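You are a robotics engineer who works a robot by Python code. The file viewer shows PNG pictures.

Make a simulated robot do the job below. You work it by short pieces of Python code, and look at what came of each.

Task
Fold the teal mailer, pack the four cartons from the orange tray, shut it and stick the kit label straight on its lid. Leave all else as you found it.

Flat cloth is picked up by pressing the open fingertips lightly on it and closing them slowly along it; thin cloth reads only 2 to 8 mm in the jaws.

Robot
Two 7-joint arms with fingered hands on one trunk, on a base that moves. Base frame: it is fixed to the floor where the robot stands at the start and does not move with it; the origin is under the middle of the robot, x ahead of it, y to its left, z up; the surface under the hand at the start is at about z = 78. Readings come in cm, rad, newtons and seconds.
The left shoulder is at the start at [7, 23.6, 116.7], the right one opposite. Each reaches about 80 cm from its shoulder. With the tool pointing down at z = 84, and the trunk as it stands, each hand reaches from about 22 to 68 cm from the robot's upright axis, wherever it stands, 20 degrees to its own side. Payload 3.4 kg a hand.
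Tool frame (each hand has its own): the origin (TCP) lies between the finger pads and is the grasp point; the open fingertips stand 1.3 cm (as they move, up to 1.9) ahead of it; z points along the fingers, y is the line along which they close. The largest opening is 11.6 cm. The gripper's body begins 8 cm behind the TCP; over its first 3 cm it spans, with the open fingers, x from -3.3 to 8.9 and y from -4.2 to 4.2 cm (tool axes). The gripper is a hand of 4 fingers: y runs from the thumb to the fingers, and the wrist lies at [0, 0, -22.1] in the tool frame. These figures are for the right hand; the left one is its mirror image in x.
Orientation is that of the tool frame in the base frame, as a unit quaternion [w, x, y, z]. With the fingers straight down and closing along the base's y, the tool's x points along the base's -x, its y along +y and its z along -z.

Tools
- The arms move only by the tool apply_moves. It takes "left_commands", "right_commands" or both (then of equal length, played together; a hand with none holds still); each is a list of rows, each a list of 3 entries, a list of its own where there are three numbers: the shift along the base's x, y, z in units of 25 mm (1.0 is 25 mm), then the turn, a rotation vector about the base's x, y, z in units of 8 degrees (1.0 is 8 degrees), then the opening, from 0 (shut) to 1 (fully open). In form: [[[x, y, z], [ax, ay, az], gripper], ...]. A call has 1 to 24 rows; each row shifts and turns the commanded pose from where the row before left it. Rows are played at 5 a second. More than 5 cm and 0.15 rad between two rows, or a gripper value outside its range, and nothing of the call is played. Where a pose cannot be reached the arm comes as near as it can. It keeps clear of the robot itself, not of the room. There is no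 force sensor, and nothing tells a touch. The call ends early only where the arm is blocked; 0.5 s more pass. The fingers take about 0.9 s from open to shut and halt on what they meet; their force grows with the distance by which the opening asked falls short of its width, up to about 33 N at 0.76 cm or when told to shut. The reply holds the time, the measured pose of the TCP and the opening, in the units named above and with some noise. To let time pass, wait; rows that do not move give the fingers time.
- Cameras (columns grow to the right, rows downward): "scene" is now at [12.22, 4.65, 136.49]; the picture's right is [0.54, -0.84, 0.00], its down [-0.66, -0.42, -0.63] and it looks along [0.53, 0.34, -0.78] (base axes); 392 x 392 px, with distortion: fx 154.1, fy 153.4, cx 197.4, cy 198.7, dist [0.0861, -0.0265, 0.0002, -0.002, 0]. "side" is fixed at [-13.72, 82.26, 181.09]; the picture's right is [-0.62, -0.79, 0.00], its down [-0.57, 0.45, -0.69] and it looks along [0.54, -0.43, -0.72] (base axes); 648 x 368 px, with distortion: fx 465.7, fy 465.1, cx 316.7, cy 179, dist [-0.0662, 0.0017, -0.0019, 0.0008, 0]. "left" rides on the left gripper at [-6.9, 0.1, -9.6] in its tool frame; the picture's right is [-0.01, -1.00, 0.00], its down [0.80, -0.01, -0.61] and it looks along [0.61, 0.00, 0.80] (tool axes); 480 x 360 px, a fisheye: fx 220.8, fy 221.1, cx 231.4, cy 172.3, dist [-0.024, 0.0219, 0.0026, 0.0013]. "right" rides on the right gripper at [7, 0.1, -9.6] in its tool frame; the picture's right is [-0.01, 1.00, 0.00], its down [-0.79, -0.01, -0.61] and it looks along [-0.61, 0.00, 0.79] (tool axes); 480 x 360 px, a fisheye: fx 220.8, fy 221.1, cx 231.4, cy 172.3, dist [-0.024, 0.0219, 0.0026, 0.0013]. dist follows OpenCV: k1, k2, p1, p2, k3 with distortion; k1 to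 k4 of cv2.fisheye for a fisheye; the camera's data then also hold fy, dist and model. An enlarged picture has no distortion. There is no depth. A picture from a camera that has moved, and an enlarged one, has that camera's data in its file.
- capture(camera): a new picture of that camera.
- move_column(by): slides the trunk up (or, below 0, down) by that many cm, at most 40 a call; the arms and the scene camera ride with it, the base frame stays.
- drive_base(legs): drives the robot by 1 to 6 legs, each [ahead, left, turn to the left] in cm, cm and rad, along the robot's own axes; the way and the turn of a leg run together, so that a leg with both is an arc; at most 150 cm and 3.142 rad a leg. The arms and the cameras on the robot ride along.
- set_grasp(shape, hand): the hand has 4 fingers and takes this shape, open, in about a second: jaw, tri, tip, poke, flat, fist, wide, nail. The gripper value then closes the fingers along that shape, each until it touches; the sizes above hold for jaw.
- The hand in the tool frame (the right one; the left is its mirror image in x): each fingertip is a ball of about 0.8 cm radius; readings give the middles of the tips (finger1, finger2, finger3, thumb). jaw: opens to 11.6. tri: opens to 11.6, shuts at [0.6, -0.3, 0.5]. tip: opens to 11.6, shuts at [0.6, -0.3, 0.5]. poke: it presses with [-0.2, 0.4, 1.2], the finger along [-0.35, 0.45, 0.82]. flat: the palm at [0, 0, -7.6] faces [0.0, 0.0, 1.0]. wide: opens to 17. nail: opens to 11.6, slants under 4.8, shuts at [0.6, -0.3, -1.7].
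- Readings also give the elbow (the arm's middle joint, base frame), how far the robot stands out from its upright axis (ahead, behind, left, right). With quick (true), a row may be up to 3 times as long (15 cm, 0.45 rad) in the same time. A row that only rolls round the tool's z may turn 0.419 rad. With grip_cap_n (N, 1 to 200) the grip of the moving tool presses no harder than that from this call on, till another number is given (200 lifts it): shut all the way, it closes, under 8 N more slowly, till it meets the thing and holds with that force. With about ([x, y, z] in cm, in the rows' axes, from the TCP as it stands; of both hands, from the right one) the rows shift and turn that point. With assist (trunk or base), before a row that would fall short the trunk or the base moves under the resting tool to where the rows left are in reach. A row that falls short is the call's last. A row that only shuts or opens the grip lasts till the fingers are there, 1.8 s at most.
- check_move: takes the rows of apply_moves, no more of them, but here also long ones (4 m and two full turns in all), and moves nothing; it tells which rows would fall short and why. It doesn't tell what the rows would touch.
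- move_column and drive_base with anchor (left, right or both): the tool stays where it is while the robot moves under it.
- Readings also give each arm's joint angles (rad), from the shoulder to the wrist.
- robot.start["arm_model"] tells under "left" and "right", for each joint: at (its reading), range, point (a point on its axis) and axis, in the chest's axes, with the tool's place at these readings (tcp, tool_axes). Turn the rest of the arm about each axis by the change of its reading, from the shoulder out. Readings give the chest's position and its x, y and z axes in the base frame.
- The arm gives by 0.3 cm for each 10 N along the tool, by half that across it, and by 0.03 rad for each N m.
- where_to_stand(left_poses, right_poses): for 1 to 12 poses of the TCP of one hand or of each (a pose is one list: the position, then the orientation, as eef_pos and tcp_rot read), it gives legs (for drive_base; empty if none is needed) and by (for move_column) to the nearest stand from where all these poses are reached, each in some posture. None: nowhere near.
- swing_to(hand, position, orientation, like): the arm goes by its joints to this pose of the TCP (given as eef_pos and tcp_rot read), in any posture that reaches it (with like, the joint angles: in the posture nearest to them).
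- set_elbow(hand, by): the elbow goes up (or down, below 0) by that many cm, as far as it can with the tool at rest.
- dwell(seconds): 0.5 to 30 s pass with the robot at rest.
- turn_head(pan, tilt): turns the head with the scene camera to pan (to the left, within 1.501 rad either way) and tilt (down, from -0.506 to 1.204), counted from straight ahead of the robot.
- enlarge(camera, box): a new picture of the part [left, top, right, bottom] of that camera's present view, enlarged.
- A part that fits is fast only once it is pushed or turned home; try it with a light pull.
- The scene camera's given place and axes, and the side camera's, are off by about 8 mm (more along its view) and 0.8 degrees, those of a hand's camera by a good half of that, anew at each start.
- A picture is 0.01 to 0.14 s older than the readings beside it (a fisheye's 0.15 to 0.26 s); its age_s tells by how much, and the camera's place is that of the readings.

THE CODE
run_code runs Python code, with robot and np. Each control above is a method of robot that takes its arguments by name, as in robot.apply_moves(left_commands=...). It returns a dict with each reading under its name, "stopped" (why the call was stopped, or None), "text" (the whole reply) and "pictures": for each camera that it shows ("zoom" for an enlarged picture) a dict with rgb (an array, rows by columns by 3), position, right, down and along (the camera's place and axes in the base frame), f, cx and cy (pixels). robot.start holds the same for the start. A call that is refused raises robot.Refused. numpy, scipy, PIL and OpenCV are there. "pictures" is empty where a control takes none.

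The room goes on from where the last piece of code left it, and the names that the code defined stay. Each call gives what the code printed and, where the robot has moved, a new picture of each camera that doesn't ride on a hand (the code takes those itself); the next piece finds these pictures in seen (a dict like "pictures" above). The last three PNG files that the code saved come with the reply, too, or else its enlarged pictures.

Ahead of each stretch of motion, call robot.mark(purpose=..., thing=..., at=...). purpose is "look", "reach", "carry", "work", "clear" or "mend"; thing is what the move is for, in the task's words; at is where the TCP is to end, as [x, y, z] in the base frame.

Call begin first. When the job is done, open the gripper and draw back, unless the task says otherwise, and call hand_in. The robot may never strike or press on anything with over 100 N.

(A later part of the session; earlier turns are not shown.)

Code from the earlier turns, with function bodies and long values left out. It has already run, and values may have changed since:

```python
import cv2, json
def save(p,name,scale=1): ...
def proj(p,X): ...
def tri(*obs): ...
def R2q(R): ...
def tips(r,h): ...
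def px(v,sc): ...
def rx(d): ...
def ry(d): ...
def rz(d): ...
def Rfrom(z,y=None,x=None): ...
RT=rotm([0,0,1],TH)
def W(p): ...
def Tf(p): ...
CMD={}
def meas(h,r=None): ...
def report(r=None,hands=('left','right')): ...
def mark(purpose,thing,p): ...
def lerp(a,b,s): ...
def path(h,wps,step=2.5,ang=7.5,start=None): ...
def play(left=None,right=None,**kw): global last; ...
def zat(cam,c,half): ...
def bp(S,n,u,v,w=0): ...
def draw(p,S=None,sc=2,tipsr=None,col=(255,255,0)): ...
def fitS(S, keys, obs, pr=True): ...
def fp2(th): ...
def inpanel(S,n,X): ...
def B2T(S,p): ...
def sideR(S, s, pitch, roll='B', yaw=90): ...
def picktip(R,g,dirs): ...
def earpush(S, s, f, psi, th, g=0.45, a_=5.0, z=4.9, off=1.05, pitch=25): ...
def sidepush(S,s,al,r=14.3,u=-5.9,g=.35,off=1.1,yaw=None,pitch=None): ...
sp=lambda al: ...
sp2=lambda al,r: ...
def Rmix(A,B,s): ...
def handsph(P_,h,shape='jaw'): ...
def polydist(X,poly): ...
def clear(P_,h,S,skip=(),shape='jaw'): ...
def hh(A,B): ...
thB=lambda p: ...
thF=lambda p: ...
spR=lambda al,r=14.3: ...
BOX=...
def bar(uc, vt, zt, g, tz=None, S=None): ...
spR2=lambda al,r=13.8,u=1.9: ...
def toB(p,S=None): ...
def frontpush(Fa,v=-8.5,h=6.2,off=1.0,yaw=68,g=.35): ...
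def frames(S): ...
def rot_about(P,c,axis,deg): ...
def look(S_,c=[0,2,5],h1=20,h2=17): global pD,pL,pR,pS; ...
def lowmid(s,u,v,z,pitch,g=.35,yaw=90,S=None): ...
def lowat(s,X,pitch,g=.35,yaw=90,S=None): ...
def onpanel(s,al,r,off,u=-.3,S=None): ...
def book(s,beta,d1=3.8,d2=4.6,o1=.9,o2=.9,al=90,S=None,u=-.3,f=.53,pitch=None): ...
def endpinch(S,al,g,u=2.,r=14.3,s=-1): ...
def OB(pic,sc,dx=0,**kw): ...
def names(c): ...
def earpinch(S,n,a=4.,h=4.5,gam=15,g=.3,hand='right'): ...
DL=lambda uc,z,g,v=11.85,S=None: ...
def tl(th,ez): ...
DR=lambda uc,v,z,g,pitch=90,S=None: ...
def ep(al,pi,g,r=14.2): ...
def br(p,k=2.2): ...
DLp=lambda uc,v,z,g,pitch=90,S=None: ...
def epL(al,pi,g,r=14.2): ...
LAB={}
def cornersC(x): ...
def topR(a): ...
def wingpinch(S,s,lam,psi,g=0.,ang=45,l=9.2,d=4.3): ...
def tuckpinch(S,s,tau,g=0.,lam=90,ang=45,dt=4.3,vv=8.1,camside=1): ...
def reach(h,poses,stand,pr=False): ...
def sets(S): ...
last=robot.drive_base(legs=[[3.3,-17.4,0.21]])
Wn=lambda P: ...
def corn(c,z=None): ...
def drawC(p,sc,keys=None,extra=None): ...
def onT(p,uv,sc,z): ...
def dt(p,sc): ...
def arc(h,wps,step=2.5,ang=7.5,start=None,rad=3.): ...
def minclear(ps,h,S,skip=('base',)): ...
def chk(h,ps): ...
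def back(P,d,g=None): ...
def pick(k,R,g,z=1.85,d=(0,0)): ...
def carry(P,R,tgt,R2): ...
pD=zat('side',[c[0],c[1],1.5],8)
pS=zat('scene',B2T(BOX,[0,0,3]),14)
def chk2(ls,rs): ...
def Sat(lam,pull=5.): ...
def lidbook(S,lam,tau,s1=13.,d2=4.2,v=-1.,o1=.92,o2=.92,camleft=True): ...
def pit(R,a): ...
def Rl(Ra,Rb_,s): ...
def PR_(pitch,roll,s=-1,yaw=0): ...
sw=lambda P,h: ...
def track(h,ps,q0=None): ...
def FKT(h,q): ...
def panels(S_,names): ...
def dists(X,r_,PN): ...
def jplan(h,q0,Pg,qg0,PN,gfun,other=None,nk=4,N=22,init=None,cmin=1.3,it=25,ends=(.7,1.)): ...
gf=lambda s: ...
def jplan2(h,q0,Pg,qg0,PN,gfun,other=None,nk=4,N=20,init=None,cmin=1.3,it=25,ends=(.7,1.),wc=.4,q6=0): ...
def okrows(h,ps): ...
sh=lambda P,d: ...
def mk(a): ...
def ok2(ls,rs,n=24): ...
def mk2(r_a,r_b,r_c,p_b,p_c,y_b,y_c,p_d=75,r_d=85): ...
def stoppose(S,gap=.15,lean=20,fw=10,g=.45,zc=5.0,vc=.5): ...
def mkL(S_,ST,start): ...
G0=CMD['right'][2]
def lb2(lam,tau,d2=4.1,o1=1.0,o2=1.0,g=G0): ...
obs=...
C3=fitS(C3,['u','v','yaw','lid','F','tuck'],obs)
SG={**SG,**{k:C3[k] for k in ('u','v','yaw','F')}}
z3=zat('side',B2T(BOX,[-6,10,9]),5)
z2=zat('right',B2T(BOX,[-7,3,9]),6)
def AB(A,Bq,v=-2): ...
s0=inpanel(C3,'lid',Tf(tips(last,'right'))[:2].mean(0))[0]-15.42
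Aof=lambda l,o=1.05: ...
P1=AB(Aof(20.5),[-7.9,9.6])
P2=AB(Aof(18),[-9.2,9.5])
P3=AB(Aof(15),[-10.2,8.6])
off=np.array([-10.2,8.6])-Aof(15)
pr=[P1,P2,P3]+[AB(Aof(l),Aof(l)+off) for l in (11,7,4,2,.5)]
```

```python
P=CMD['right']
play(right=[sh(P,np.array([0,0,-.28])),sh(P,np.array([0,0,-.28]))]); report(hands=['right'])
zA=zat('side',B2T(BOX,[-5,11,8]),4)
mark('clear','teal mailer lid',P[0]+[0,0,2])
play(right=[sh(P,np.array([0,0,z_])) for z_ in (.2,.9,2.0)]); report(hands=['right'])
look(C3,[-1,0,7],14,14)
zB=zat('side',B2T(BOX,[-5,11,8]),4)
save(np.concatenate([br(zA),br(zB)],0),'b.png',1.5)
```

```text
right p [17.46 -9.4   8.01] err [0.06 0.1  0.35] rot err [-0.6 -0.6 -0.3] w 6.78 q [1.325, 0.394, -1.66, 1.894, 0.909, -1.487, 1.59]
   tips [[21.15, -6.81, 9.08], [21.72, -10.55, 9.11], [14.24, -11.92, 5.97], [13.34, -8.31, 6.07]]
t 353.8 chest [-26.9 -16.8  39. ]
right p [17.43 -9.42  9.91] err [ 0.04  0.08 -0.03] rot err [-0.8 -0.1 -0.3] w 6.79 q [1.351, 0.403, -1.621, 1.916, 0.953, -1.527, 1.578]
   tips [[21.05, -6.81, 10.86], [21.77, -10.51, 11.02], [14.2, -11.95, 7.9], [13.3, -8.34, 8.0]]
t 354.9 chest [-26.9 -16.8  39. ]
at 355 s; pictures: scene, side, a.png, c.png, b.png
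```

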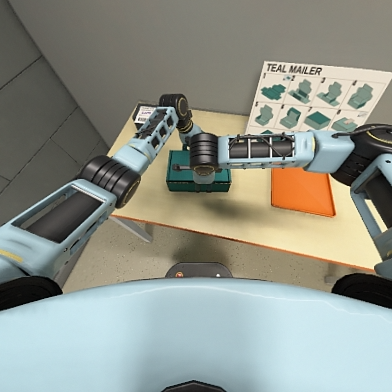

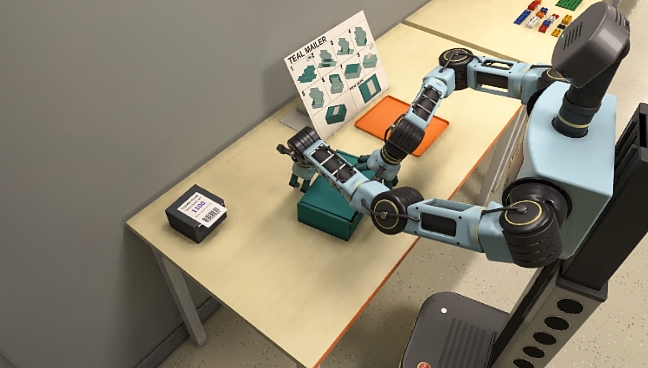

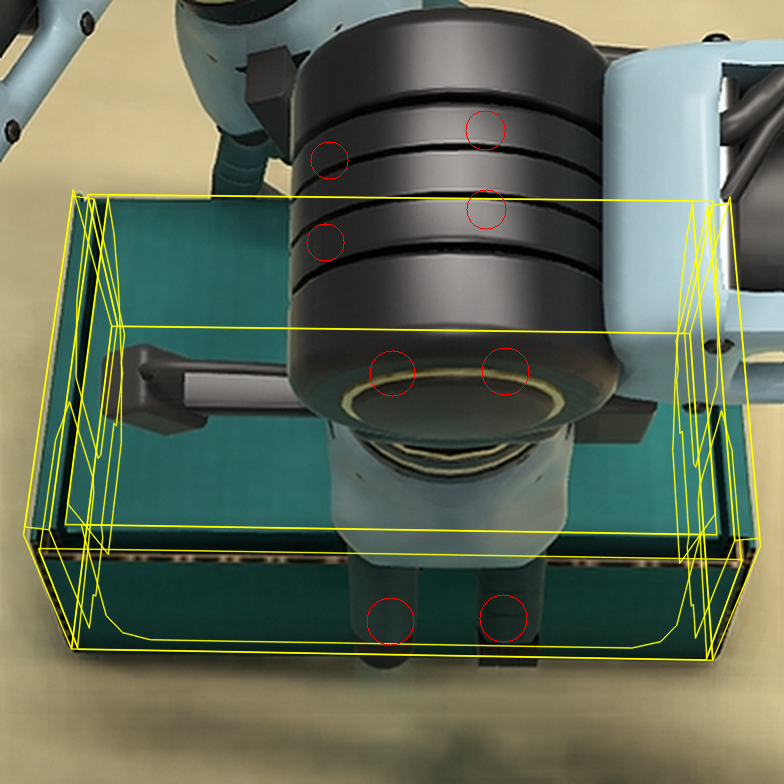

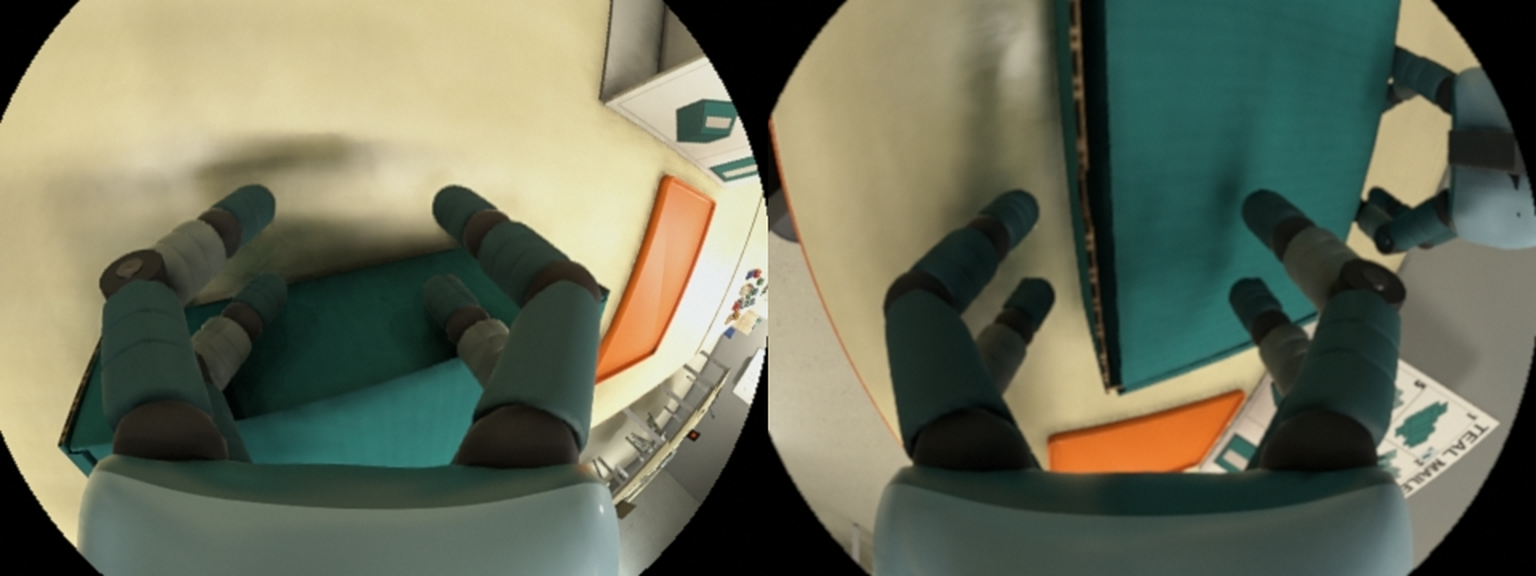

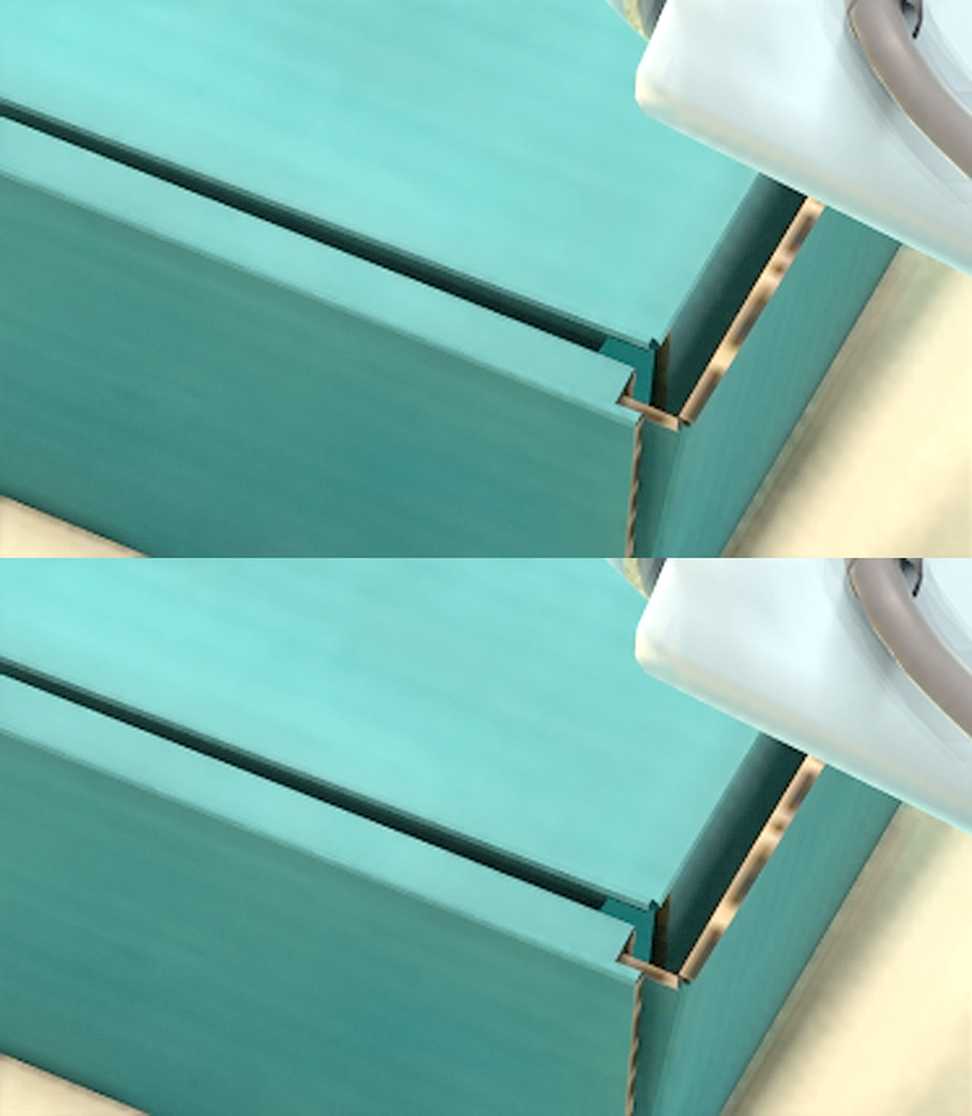

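```python
SH_={**C3,'lid':89.5,'tuck':86,'wL':90,'wR':90}
print(LAB)
def LR(pitch,yaw): return rz(yaw)@ry(pitch)@Rfrom([1,0,0],x=[0,1,0])   # left hand, camera (-x) to the right
LY=4.8; eL=rz(LY)@np.array([1,0,0.]); LF=np.array([42.6,24.0,7.48])
GR=LR(6,LY); GP=[LF+1.3*eL-.45*GR[:,2],GR,.2]
pre=back(GP,5.5)
L0=CMD['left']
pl=arc('left',[(L0[0]+[.3,2.2,5.5],L0[1],.45),([35,12,14],Rl(L0[1],GR,.4),.3),([36,22,11],Rl(L0[1],GR,.85),.2),pre],rad=1.5)
RW=[B2T(SH_,[3,-16,16]),rz(SH_['yaw'])@rx(-15)@Rfrom([0,0,-1],x=[0,1,0]),0.]
print((rz(-SH_['yaw'])@RW[1]).round(2))
RW[1]=rz(SH_['yaw'])@rx(15)@Rfrom([0,0,-1],x=[0,1,0]); print((rz(-SH_['yaw'])@RW[1]).round(2))
R0=CMD['right']
pr=arc('right',[(R0[0]+[0,-1,4],R0[1],.5),RW],rad=1.5)
print(len(pl),len(pr),minclear(pl,'left',SH_),minclear(pr,'right',SH_),min(hh(pl[i],pr[min(i,len(pr)-1)]) for i in range(len(pl))))
print(ok2(pl+[GP],pr))
PLc=[B2T(SH_,[-4.9,-2,11]),LR(16,SH_['yaw']),0]
print(ok2(pl[1::2]+[GP,back(GP,11)]+[lerp(back(GP,11),sh(PLc,np.array([0,0,4])),s) for s in (.25,.5,.75,1)]+[PLc],pr[1::2]+[pr[-1]]))
```

```text
{'FL': array([42.25476771, 27.79931966,  7.46142083]), 'FR': array([42.94604693, 20.24263656,  7.41322968]), 'BR': array([54.32879003, 21.19118391,  7.51914723]), 'BL': array([53.68830427, 28.78162905,  7.54645826]), 'lipL': array([44.62965975, 29.21133165,  7.24401988]), 'bodyBL': array([55.99804908, 31.07071494,  7.42771478]), 'bodyBR': array([57.11594571, 19.37663374,  7.2639189 ])}
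[[ 0.    1.    0.  ]
 [ 0.97 -0.   -0.26]
 [-0.26  0.   -0.97]]
[[ 0.    1.   -0.  ]
 [ 0.97 -0.    0.26]
 [ 0.26  0.   -0.97]]
19 9 (0, (0.4, 'B', 'tip'), array([11.2,  1. ,  7.9])) (0, (2.4, 'F', 'tip'), array([-7.2, -2.6, 12.2])) (8.2, 'box', 'pip')
(True, 'every row is in reach\nleft ')
(False, "left hand would fall short: row 13, 14, 15, 16 (row 13: the arm would meet the robot's body; short by 8.6 cm and 0.035 rad; another posture of the arm reaches the last pose; with assist the robot looks for a place from which the rows are in reach)\nleft ")
at 355 s; pictures: scene, side
```

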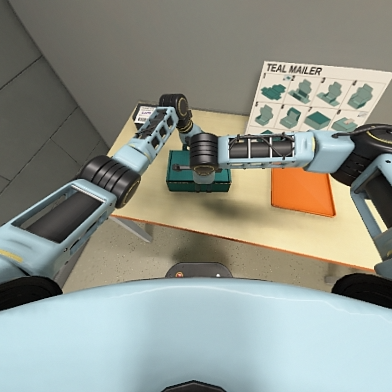

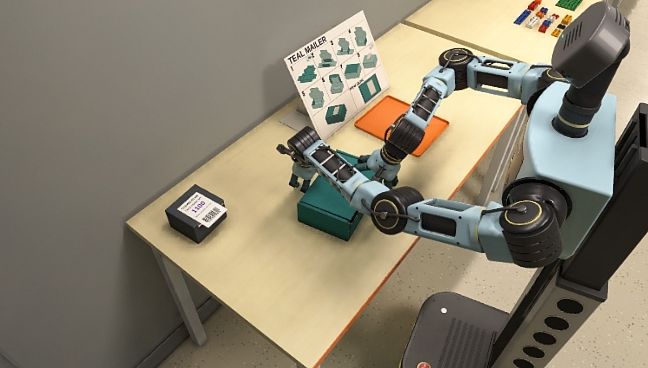

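```python
mark('reach','kit label',GP[0])
play(left=pl,right=pr); report(); print(Tf(last['left_elbow']).round(1))
pS=zat('scene',B2T(SH_,[0,0,6]),14); pD=zat('side',[45,24,7],9); pL=zat('left',[46,24,7],9)
LB=np.array([LAB[k] for k in ('FL','FR','BR','BL','lipL')])
def dots(p,X,sc,b=False):
    im=cv2.resize(br(p) if b else p['rgb'],None,fx=sc,fy=sc,interpolation=cv2.INTER_CUBIC).copy()
    for q in (proj(p,Wn(X))+.5)*sc-.5: cv2.circle(im,tuple(np.round(q).astype(int)),2,(255,0,0),-1)
    return im
save(draw(pS,SH_,2),'a.png'); save(dots(pD,LB,2),'b.png'); save(dots(pL,LB,2),'c.png')
```

```text
left p [38.   23.32  8.19] err [-0.   -0.29  0.09] rot err [-0.3  0.1  0.3] w 2.26 q [0.49, 0.452, -0.562, 1.133, -1.358, -0.141, 2.004]
   tips [[38.84, 21.46, 10.01], [38.48, 25.25, 9.97], [37.95, 25.27, 6.1], [38.48, 21.58, 6.13]]
right p [ 29.92 -21.29  15.96] err [ 0.05  0.14 -0.04] rot err [-1.2 -0.5  0.1] w 0.0 q [1.386, 0.7, -1.34, 1.428, 1.588, -1.492, 0.731]
   tips [[30.05, -19.33, 16.03], [30.76, -22.93, 15.02], [29.81, -23.1, 15.12], [29.21, -19.56, 16.13]]
t 360.1 chest [-26.9 -16.8  39. ]
[-13.8  20.6  18. ]
at 360 s; pictures: scene, side, a.png, b.png, c.png
```

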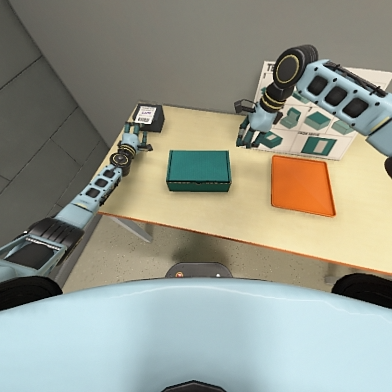

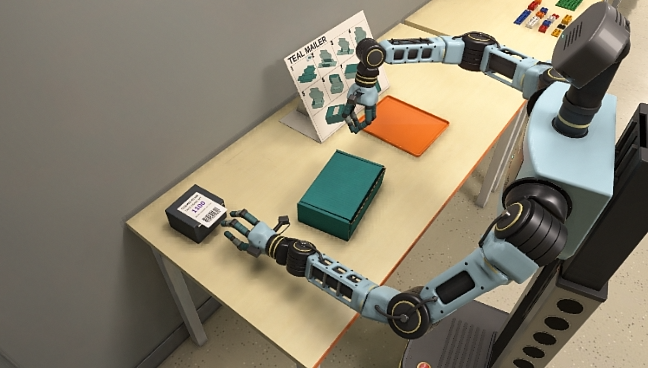

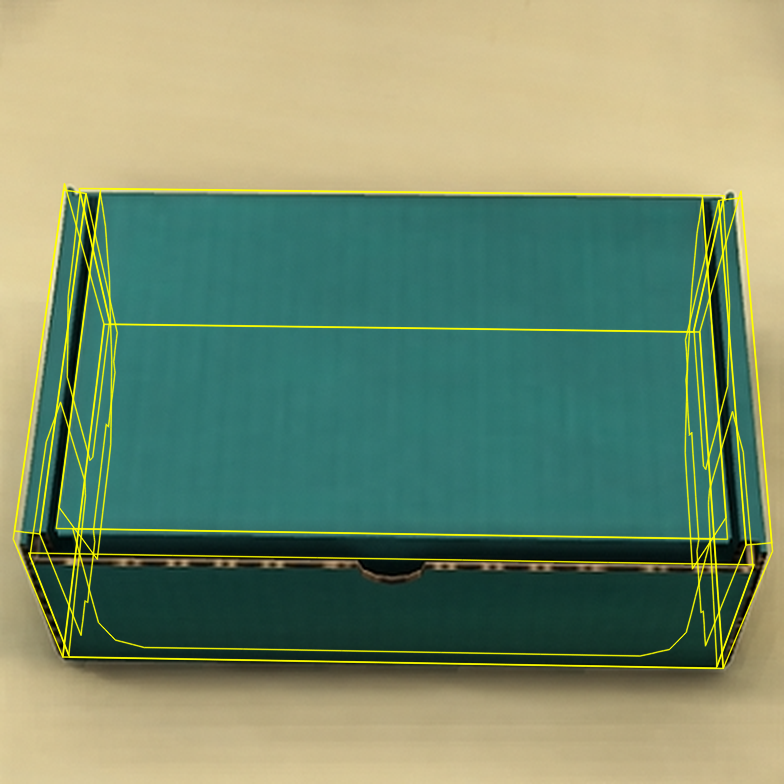

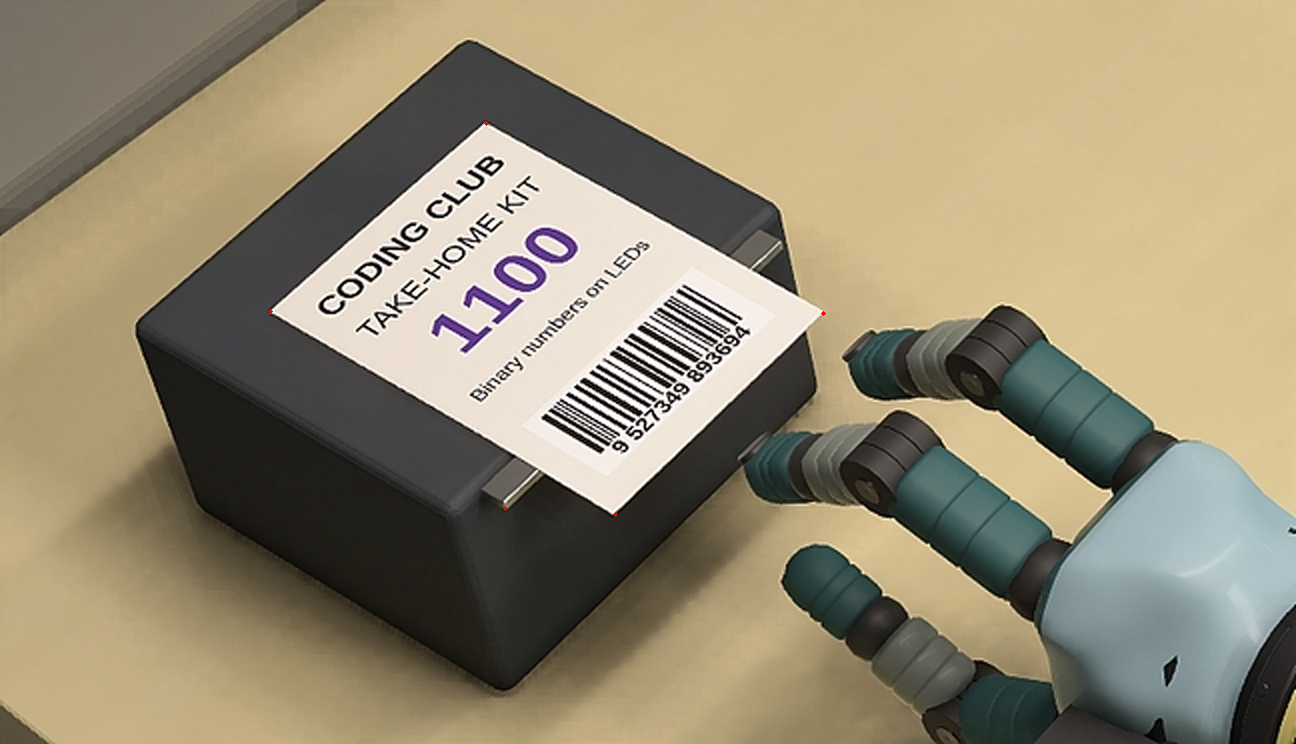

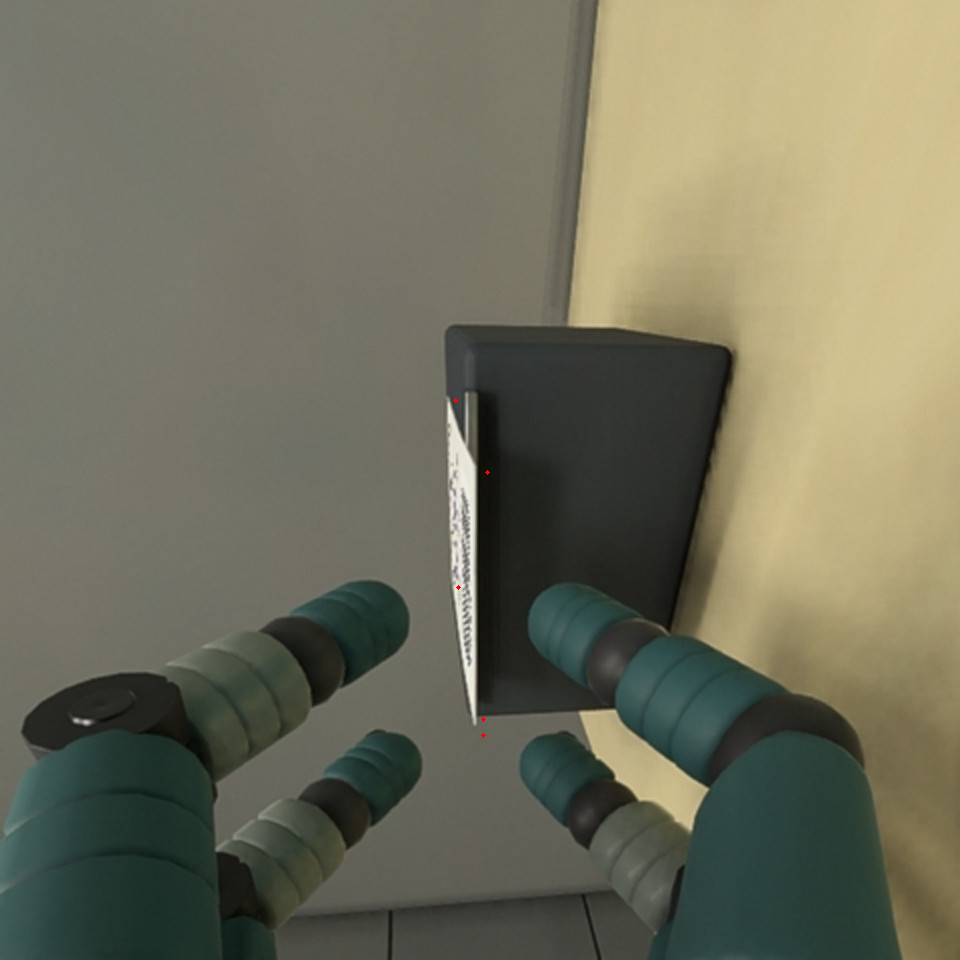

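```python
def tri2(obs):
    r=tri(obs); r=r[0] if isinstance(r,tuple) else r
    return Tf(r)
pS2=zat('scene',[47,24,7],9); save(dots(pS2,LB,2),'a.png')
for k,(a,b) in dict(FL=((475,726),(614,515)),FR=((476,463),(824,313)),BR=((447,396),(486,123)),BL=((450,580),(271,311))).items():
    try: print(k,tri2([(pL,px(a,2)),(pD,px(b,2))]).round(2),LAB[k].round(2))
    except Exception as ex: print(ex)
print(Tf(pL['position']).round(2))
for _ in range(3): print(Tf(robot.capture(camera='left')['pictures']['left']['position']).round(2))
```

```text
tuple indices must be integers or slices, not str
tuple indices must be integers or slices, not str
tuple indices must be integers or slices, not str
tuple indices must be integers or slices, not str
[29.27 15.9   8.84]
[29.18 15.65  9.4 ]
[29.18 15.65  9.4 ]
[29.18 15.65  9.4 ]
at 360 s; pictures: a.png
```

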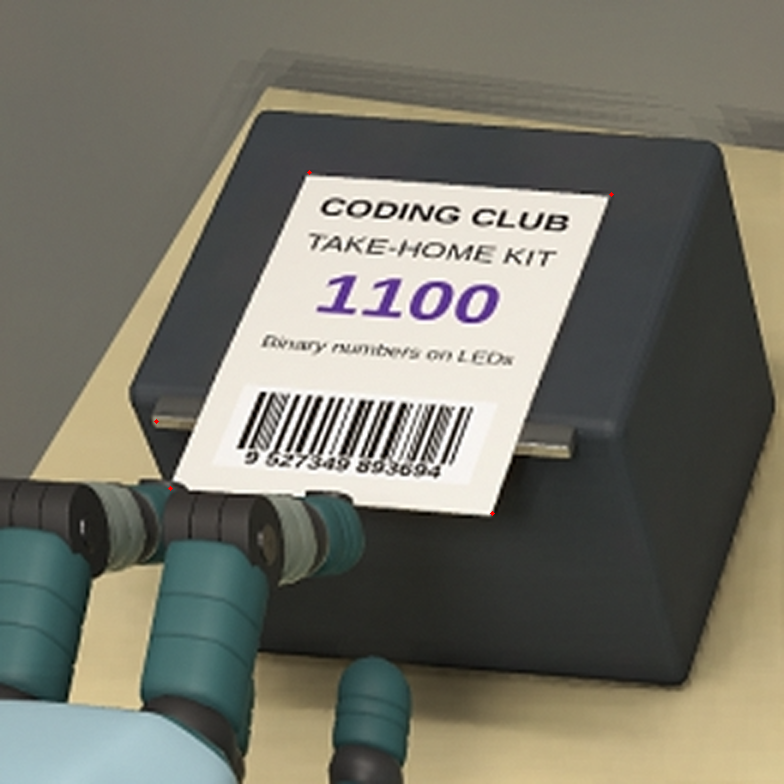

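```python
def tri2(obs): X,r=tri(*obs); return Tf(X).round(2),r
for k,(a,b,c) in dict(FL=((475,726),(614,515),(171,489)),FR=((476,463),(824,313),(491,515)),BR=((447,396),(486,123),(609,197)),BL=((450,580),(271,311),(306,176))).items():
    print(k,tri2([(pL,px(a,2)),(pD,px(b,2)),(pS2,px(c,2))]),LAB[k].round(2))
p_,R_=meas('left')
for x in (-1.9,1.9):
    print([((proj(pL,W(p_+R_@[x,y,.75]))[0]+.5)*2-.5).round(0) for y in (-1.96,0,1.96)])
print('observed centres ~ (368,622),(569,624) ; (389,766),(553,767)')
for z in (7.48,7.6,7.75): print(z,((proj(pL,W([42.6,24,z]))[0]+.5)*2-.5).round(0))
```

```text
FL (array([42.3 , 27.72,  7.55]), [0.26, 0.14, 0.13]) [42.25 27.8   7.46]
FR (array([42.85, 20.16,  7.55]), [0.19, 0.13, 0.1]) [42.95 20.24  7.41]
BR (array([54.16, 21.14,  7.69]), [0.18, 0.13, 0.11]) [54.33 21.19  7.52]
BL (array([53.56, 28.66,  7.74]), [0.34, 0.18, 0.19]) [53.69 28.78  7.55]
[array([572., 612.]), array([470., 611.]), array([368., 610.])]
[array([556., 763.]), array([472., 763.]), array([388., 762.])]
observed centres ~ (368,622),(569,624) ; (389,766),(553,767)
7.48 [483. 623.]
7.6 [479. 623.]
7.75 [473. 623.]
at 360 s; pictures: none, as the robot has not moved
```

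```python
LF=np.array([42.55,24.0,7.64]); GP=[LF+1.3*eL-.45*GR[:,2],GR,.2]
OUT=[GP[0]-10.5*eL+[0,0,1.5],GR,0]
for pit_,zc in ((16,15),(25,17),(35,19)):
    HV=[B2T(SH_,[-4.9,-2,zc]),LR(pit_,SH_['yaw']),0]
    ps=[GP,lerp(GP,OUT,.5),OUT]+arc('left',[([27,12,zc],LR(pit_,2),0),HV],start=OUT,step=2.2,rad=2)+[lerp(HV,PLc,.5),PLc]
    print(pit_,len(ps),okrows('left',ps))
print(robot.where_to_stand(left_poses=[list(W(PLc[0]))+list(R2q(RT@PLc[1]))])['text'][:300])
```

```text
16 22 (True, 'every row is in reach')
25 22 (True, 'every row is in reach')
35 23 (True, 'every row is in reach')
legs: []
by: 0.0
at 360 s; pictures: scene, side
```

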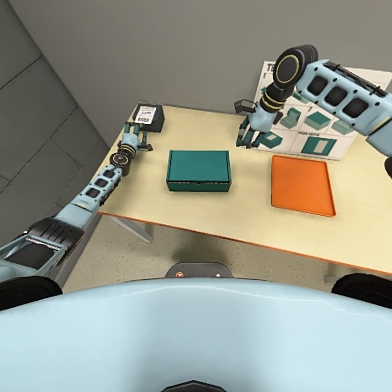

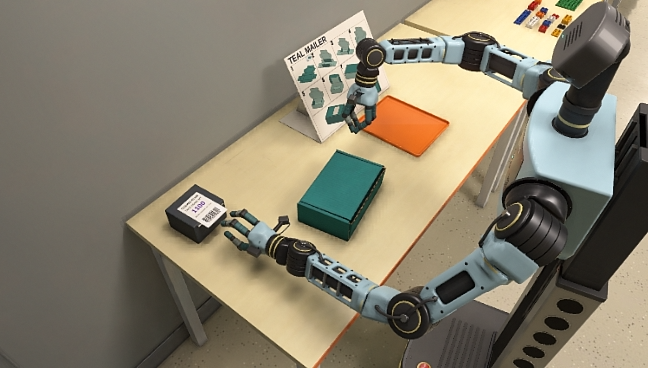

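```python
play(left=path('left',[(GP[0]-1.5*GR[:,2],GR,.2,2),(GP[0],GR,.2,2)])); report(hands=['left'])
pD=zat('side',[44,24,7],6); pL=zat('left',[44,24,7.5],5); pS2=zat('scene',[45,24,7],7)
save(pD,'a.png',2); save(br(pL),'b.png',2); save(pS2,'c.png',2)
```

```text
left p [43.37 23.87  7.69] err [-0.03 -0.2   0.  ] rot err [-0.3  0.1  0.3] w 2.26 q [0.846, 0.365, -0.99, 0.656, -1.887, -0.278, 2.855]
   tips [[44.22, 22.01, 9.51], [43.86, 25.8, 9.47], [43.33, 25.82, 5.6], [43.85, 22.13, 5.63]]
t 362.1 chest [-26.9 -16.8  39. ]
at 362 s; pictures: scene, side, a.png, b.png, c.png
```

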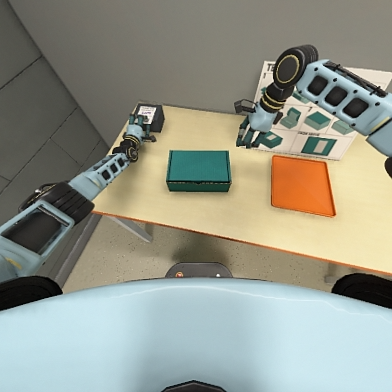

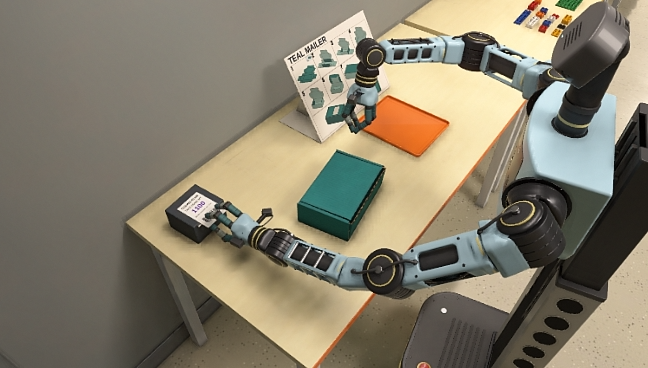

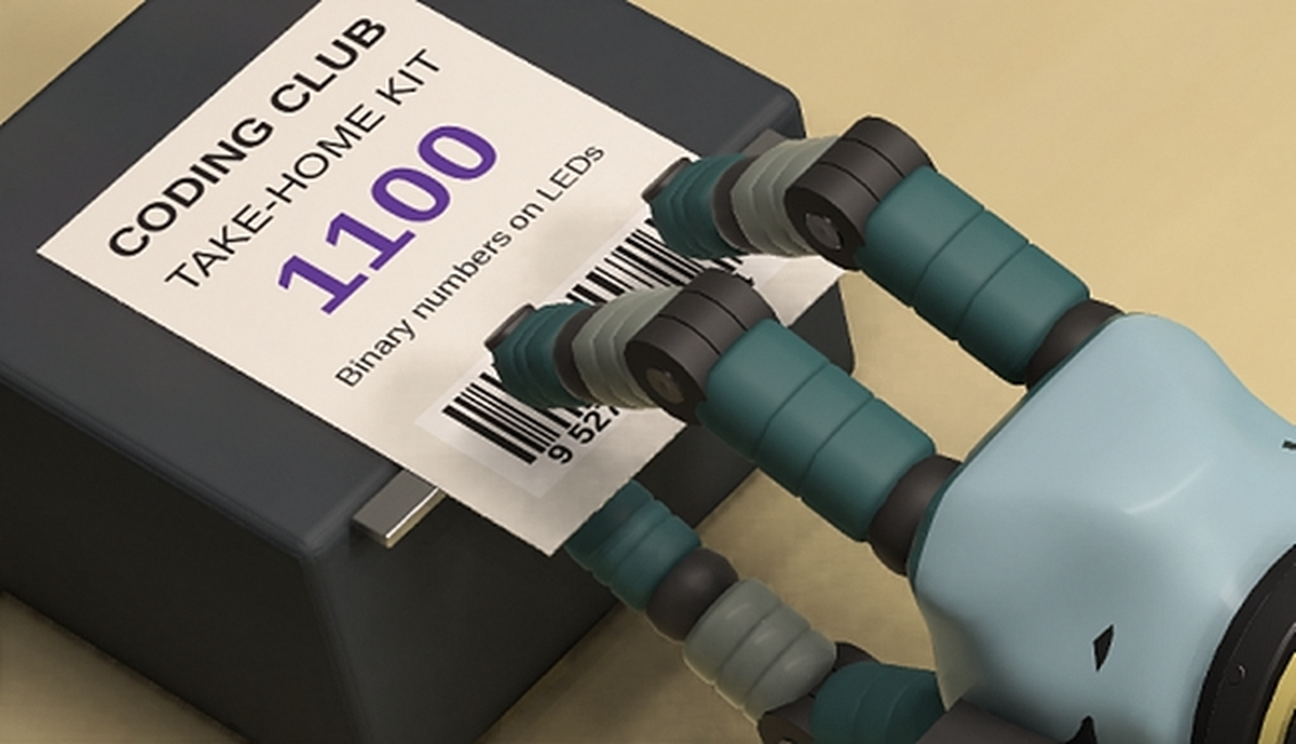

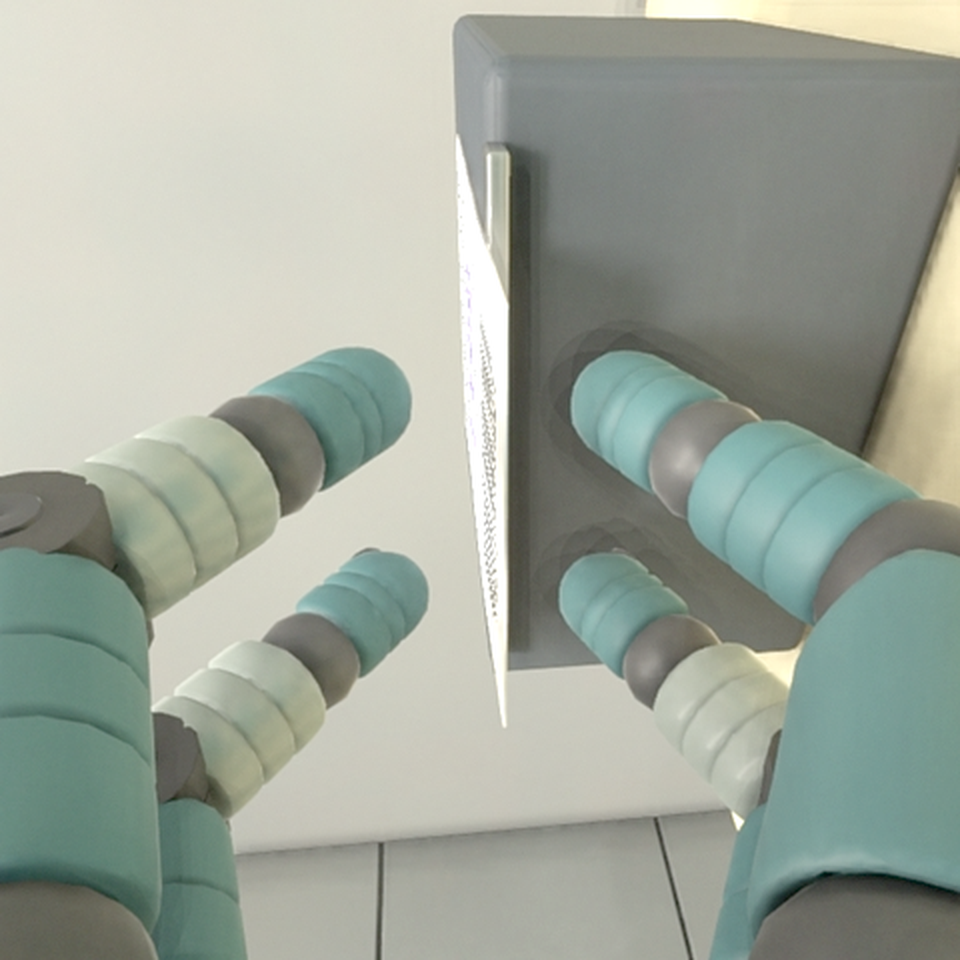

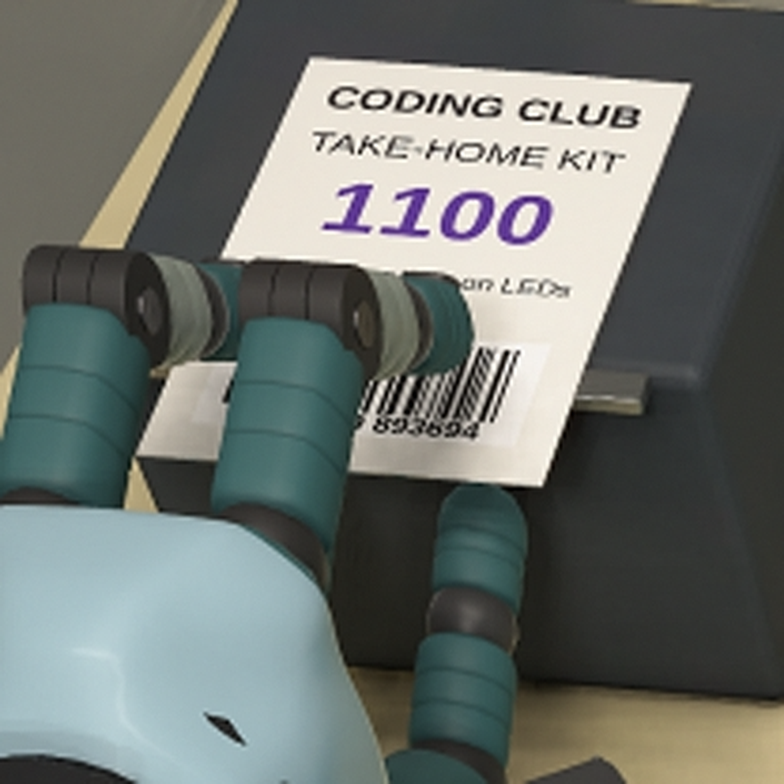

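```python
play(left=path('left',[(None,None,0,1)]),grip_cap_n=18); report(hands=['left'])
pD0=zat('side',[47,24,7],9)
mark('carry','kit label',PLc[0])
play(left=path('left',[(GP[0]-2*eL+[0,0,.3],GR,0,4)])); report(hands=['left'])
pD=zat('side',[47,24,7],9); pL=zat('left',[44,24,7.5],6)
save(pD0,'a.png',2); save(pD,'b.png',2); save(br(pL),'c.png',2)
```

```text
left p [43.39 23.87  7.68] err [-0.01 -0.2  -0.01] rot err [-0.3  0.1  0.3] w 0.0 q [0.848, 0.365, -0.991, 0.654, -1.887, -0.279, 2.857]
   tips [[44.02, 22.02, 8.46], [43.79, 25.79, 8.28], [43.53, 25.84, 7.09], [43.96, 22.05, 7.17]]
t 363.5 chest [-26.8 -16.8  39. ]
left p [41.22 23.67  7.88] err [-0.18 -0.23 -0.11] rot err [-0.3  0.1  0.3] w 0.0 q [0.7, 0.421, -0.785, 0.873, -1.747, -0.204, 2.552]
   tips [[41.87, 21.83, 8.56], [41.52, 25.56, 8.41], [41.35, 25.59, 7.48], [41.74, 21.94, 7.48]]
t 365.5 chest [-26.9 -16.7  39.1]
at 366 s; pictures: scene, side, a.png, b.png, c.png
```

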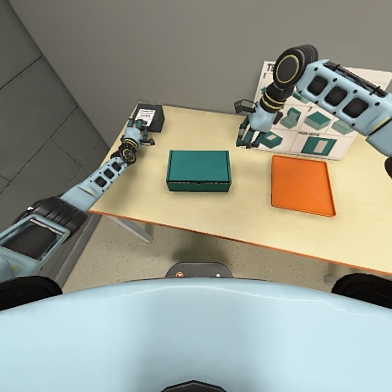

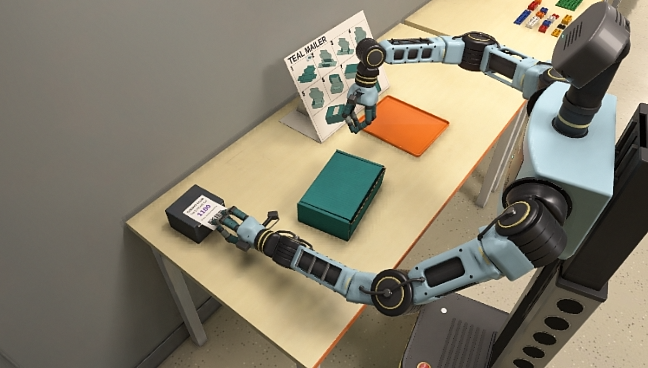

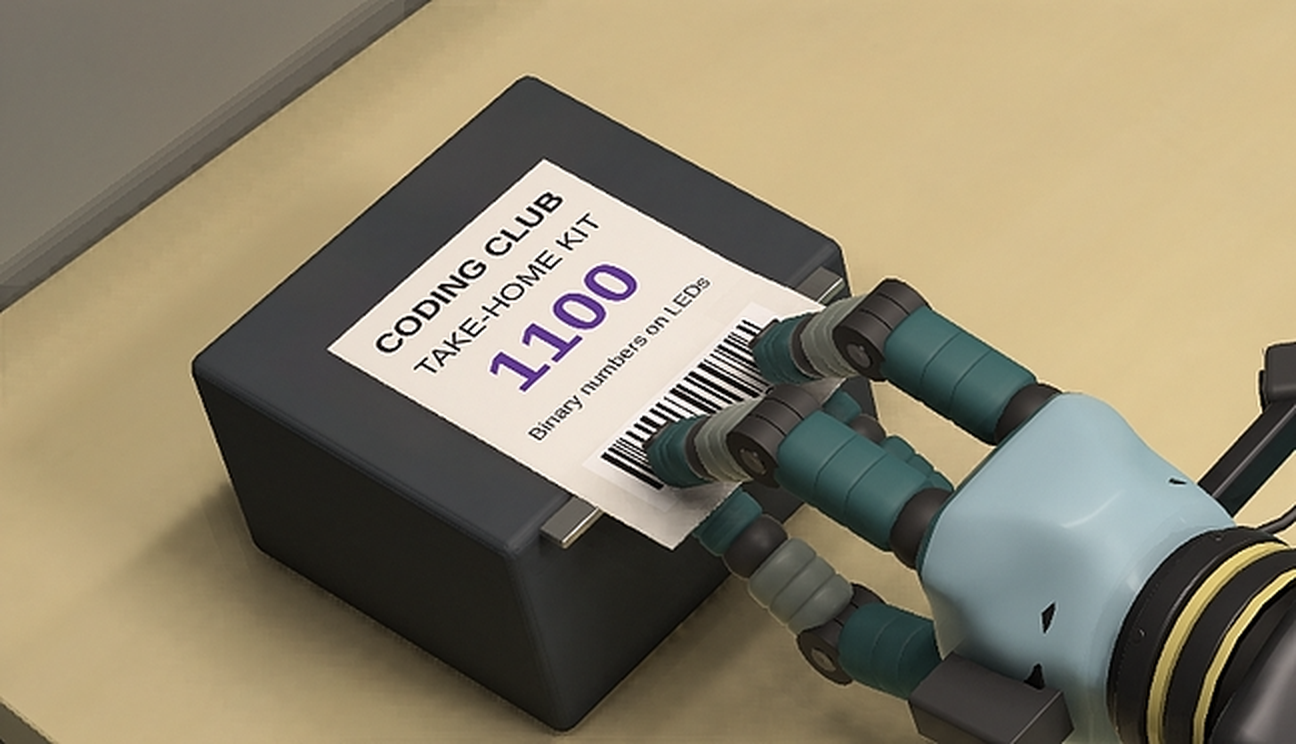

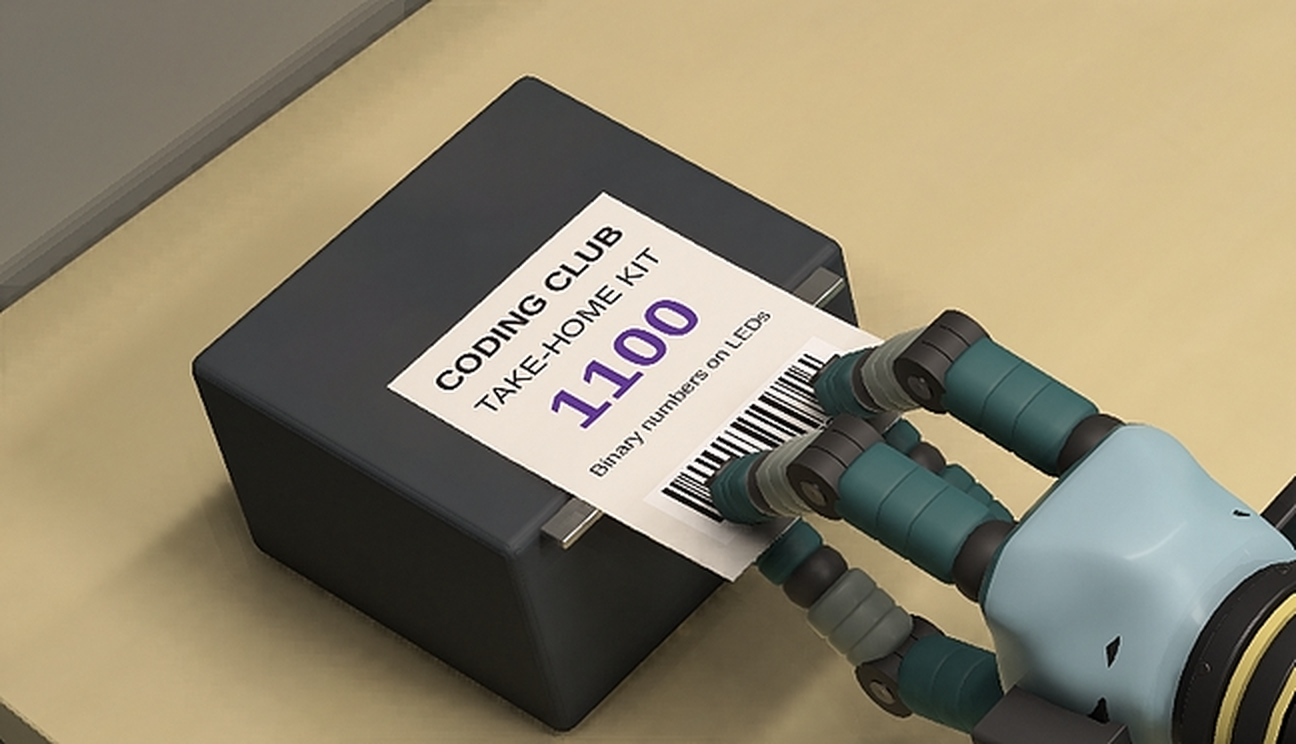

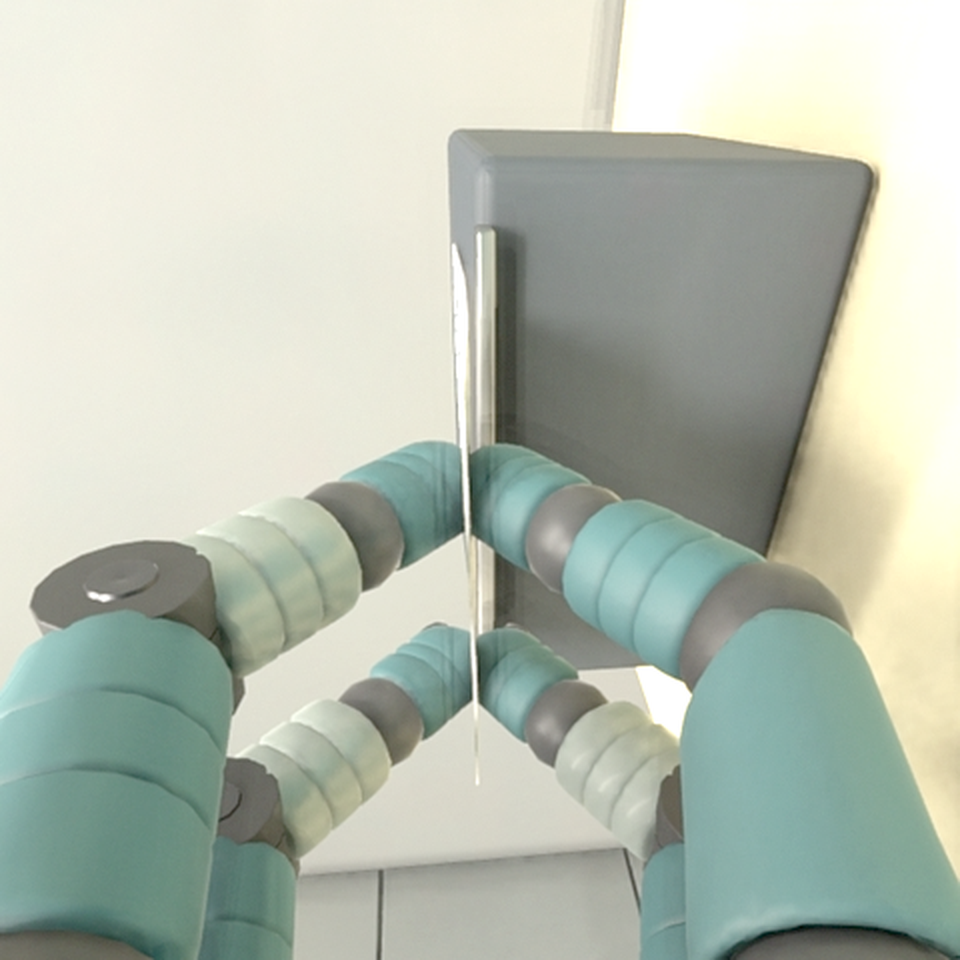

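```python
pl=path('left',[(GP[0]-6*eL+[0,0,1.2],GR,0,3),(GP[0]-11*eL+[0,-.5,5],GR,0,4),(GP[0]-12.5*eL+[0,-2.5,7],GR,0,2)])
print(okrows('left',pl))
play(left=pl); report(hands=['left']); print(Tf(last['left_elbow']).round(1))
c=CMD['left'][0]+5*eL
pD=zat('side',c,10); pL=zat('left',c,9); pS2=zat('scene',c,10)
save(pS2,'a.png',2); save(pD,'b.png',2); save(br(pL),'c.png',2)
```

```text
(True, 'every row is in reach')
left p [30.94 20.37 14.75] err [-0.01 -0.16  0.06] rot err [ 0.3 -0.1  0.3] w 0.0 q [0.433, 0.848, -0.801, 1.735, -0.644, -0.51, 1.585]
   tips [[31.62, 18.46, 15.31], [31.23, 22.25, 15.3], [31.07, 22.29, 14.37], [31.41, 18.45, 14.26]]
t 367.9 chest [-26.9 -16.6  39. ]
[-19.4  28.4  21.8]
at 368 s; pictures: scene, side, a.png, b.png, c.png
```

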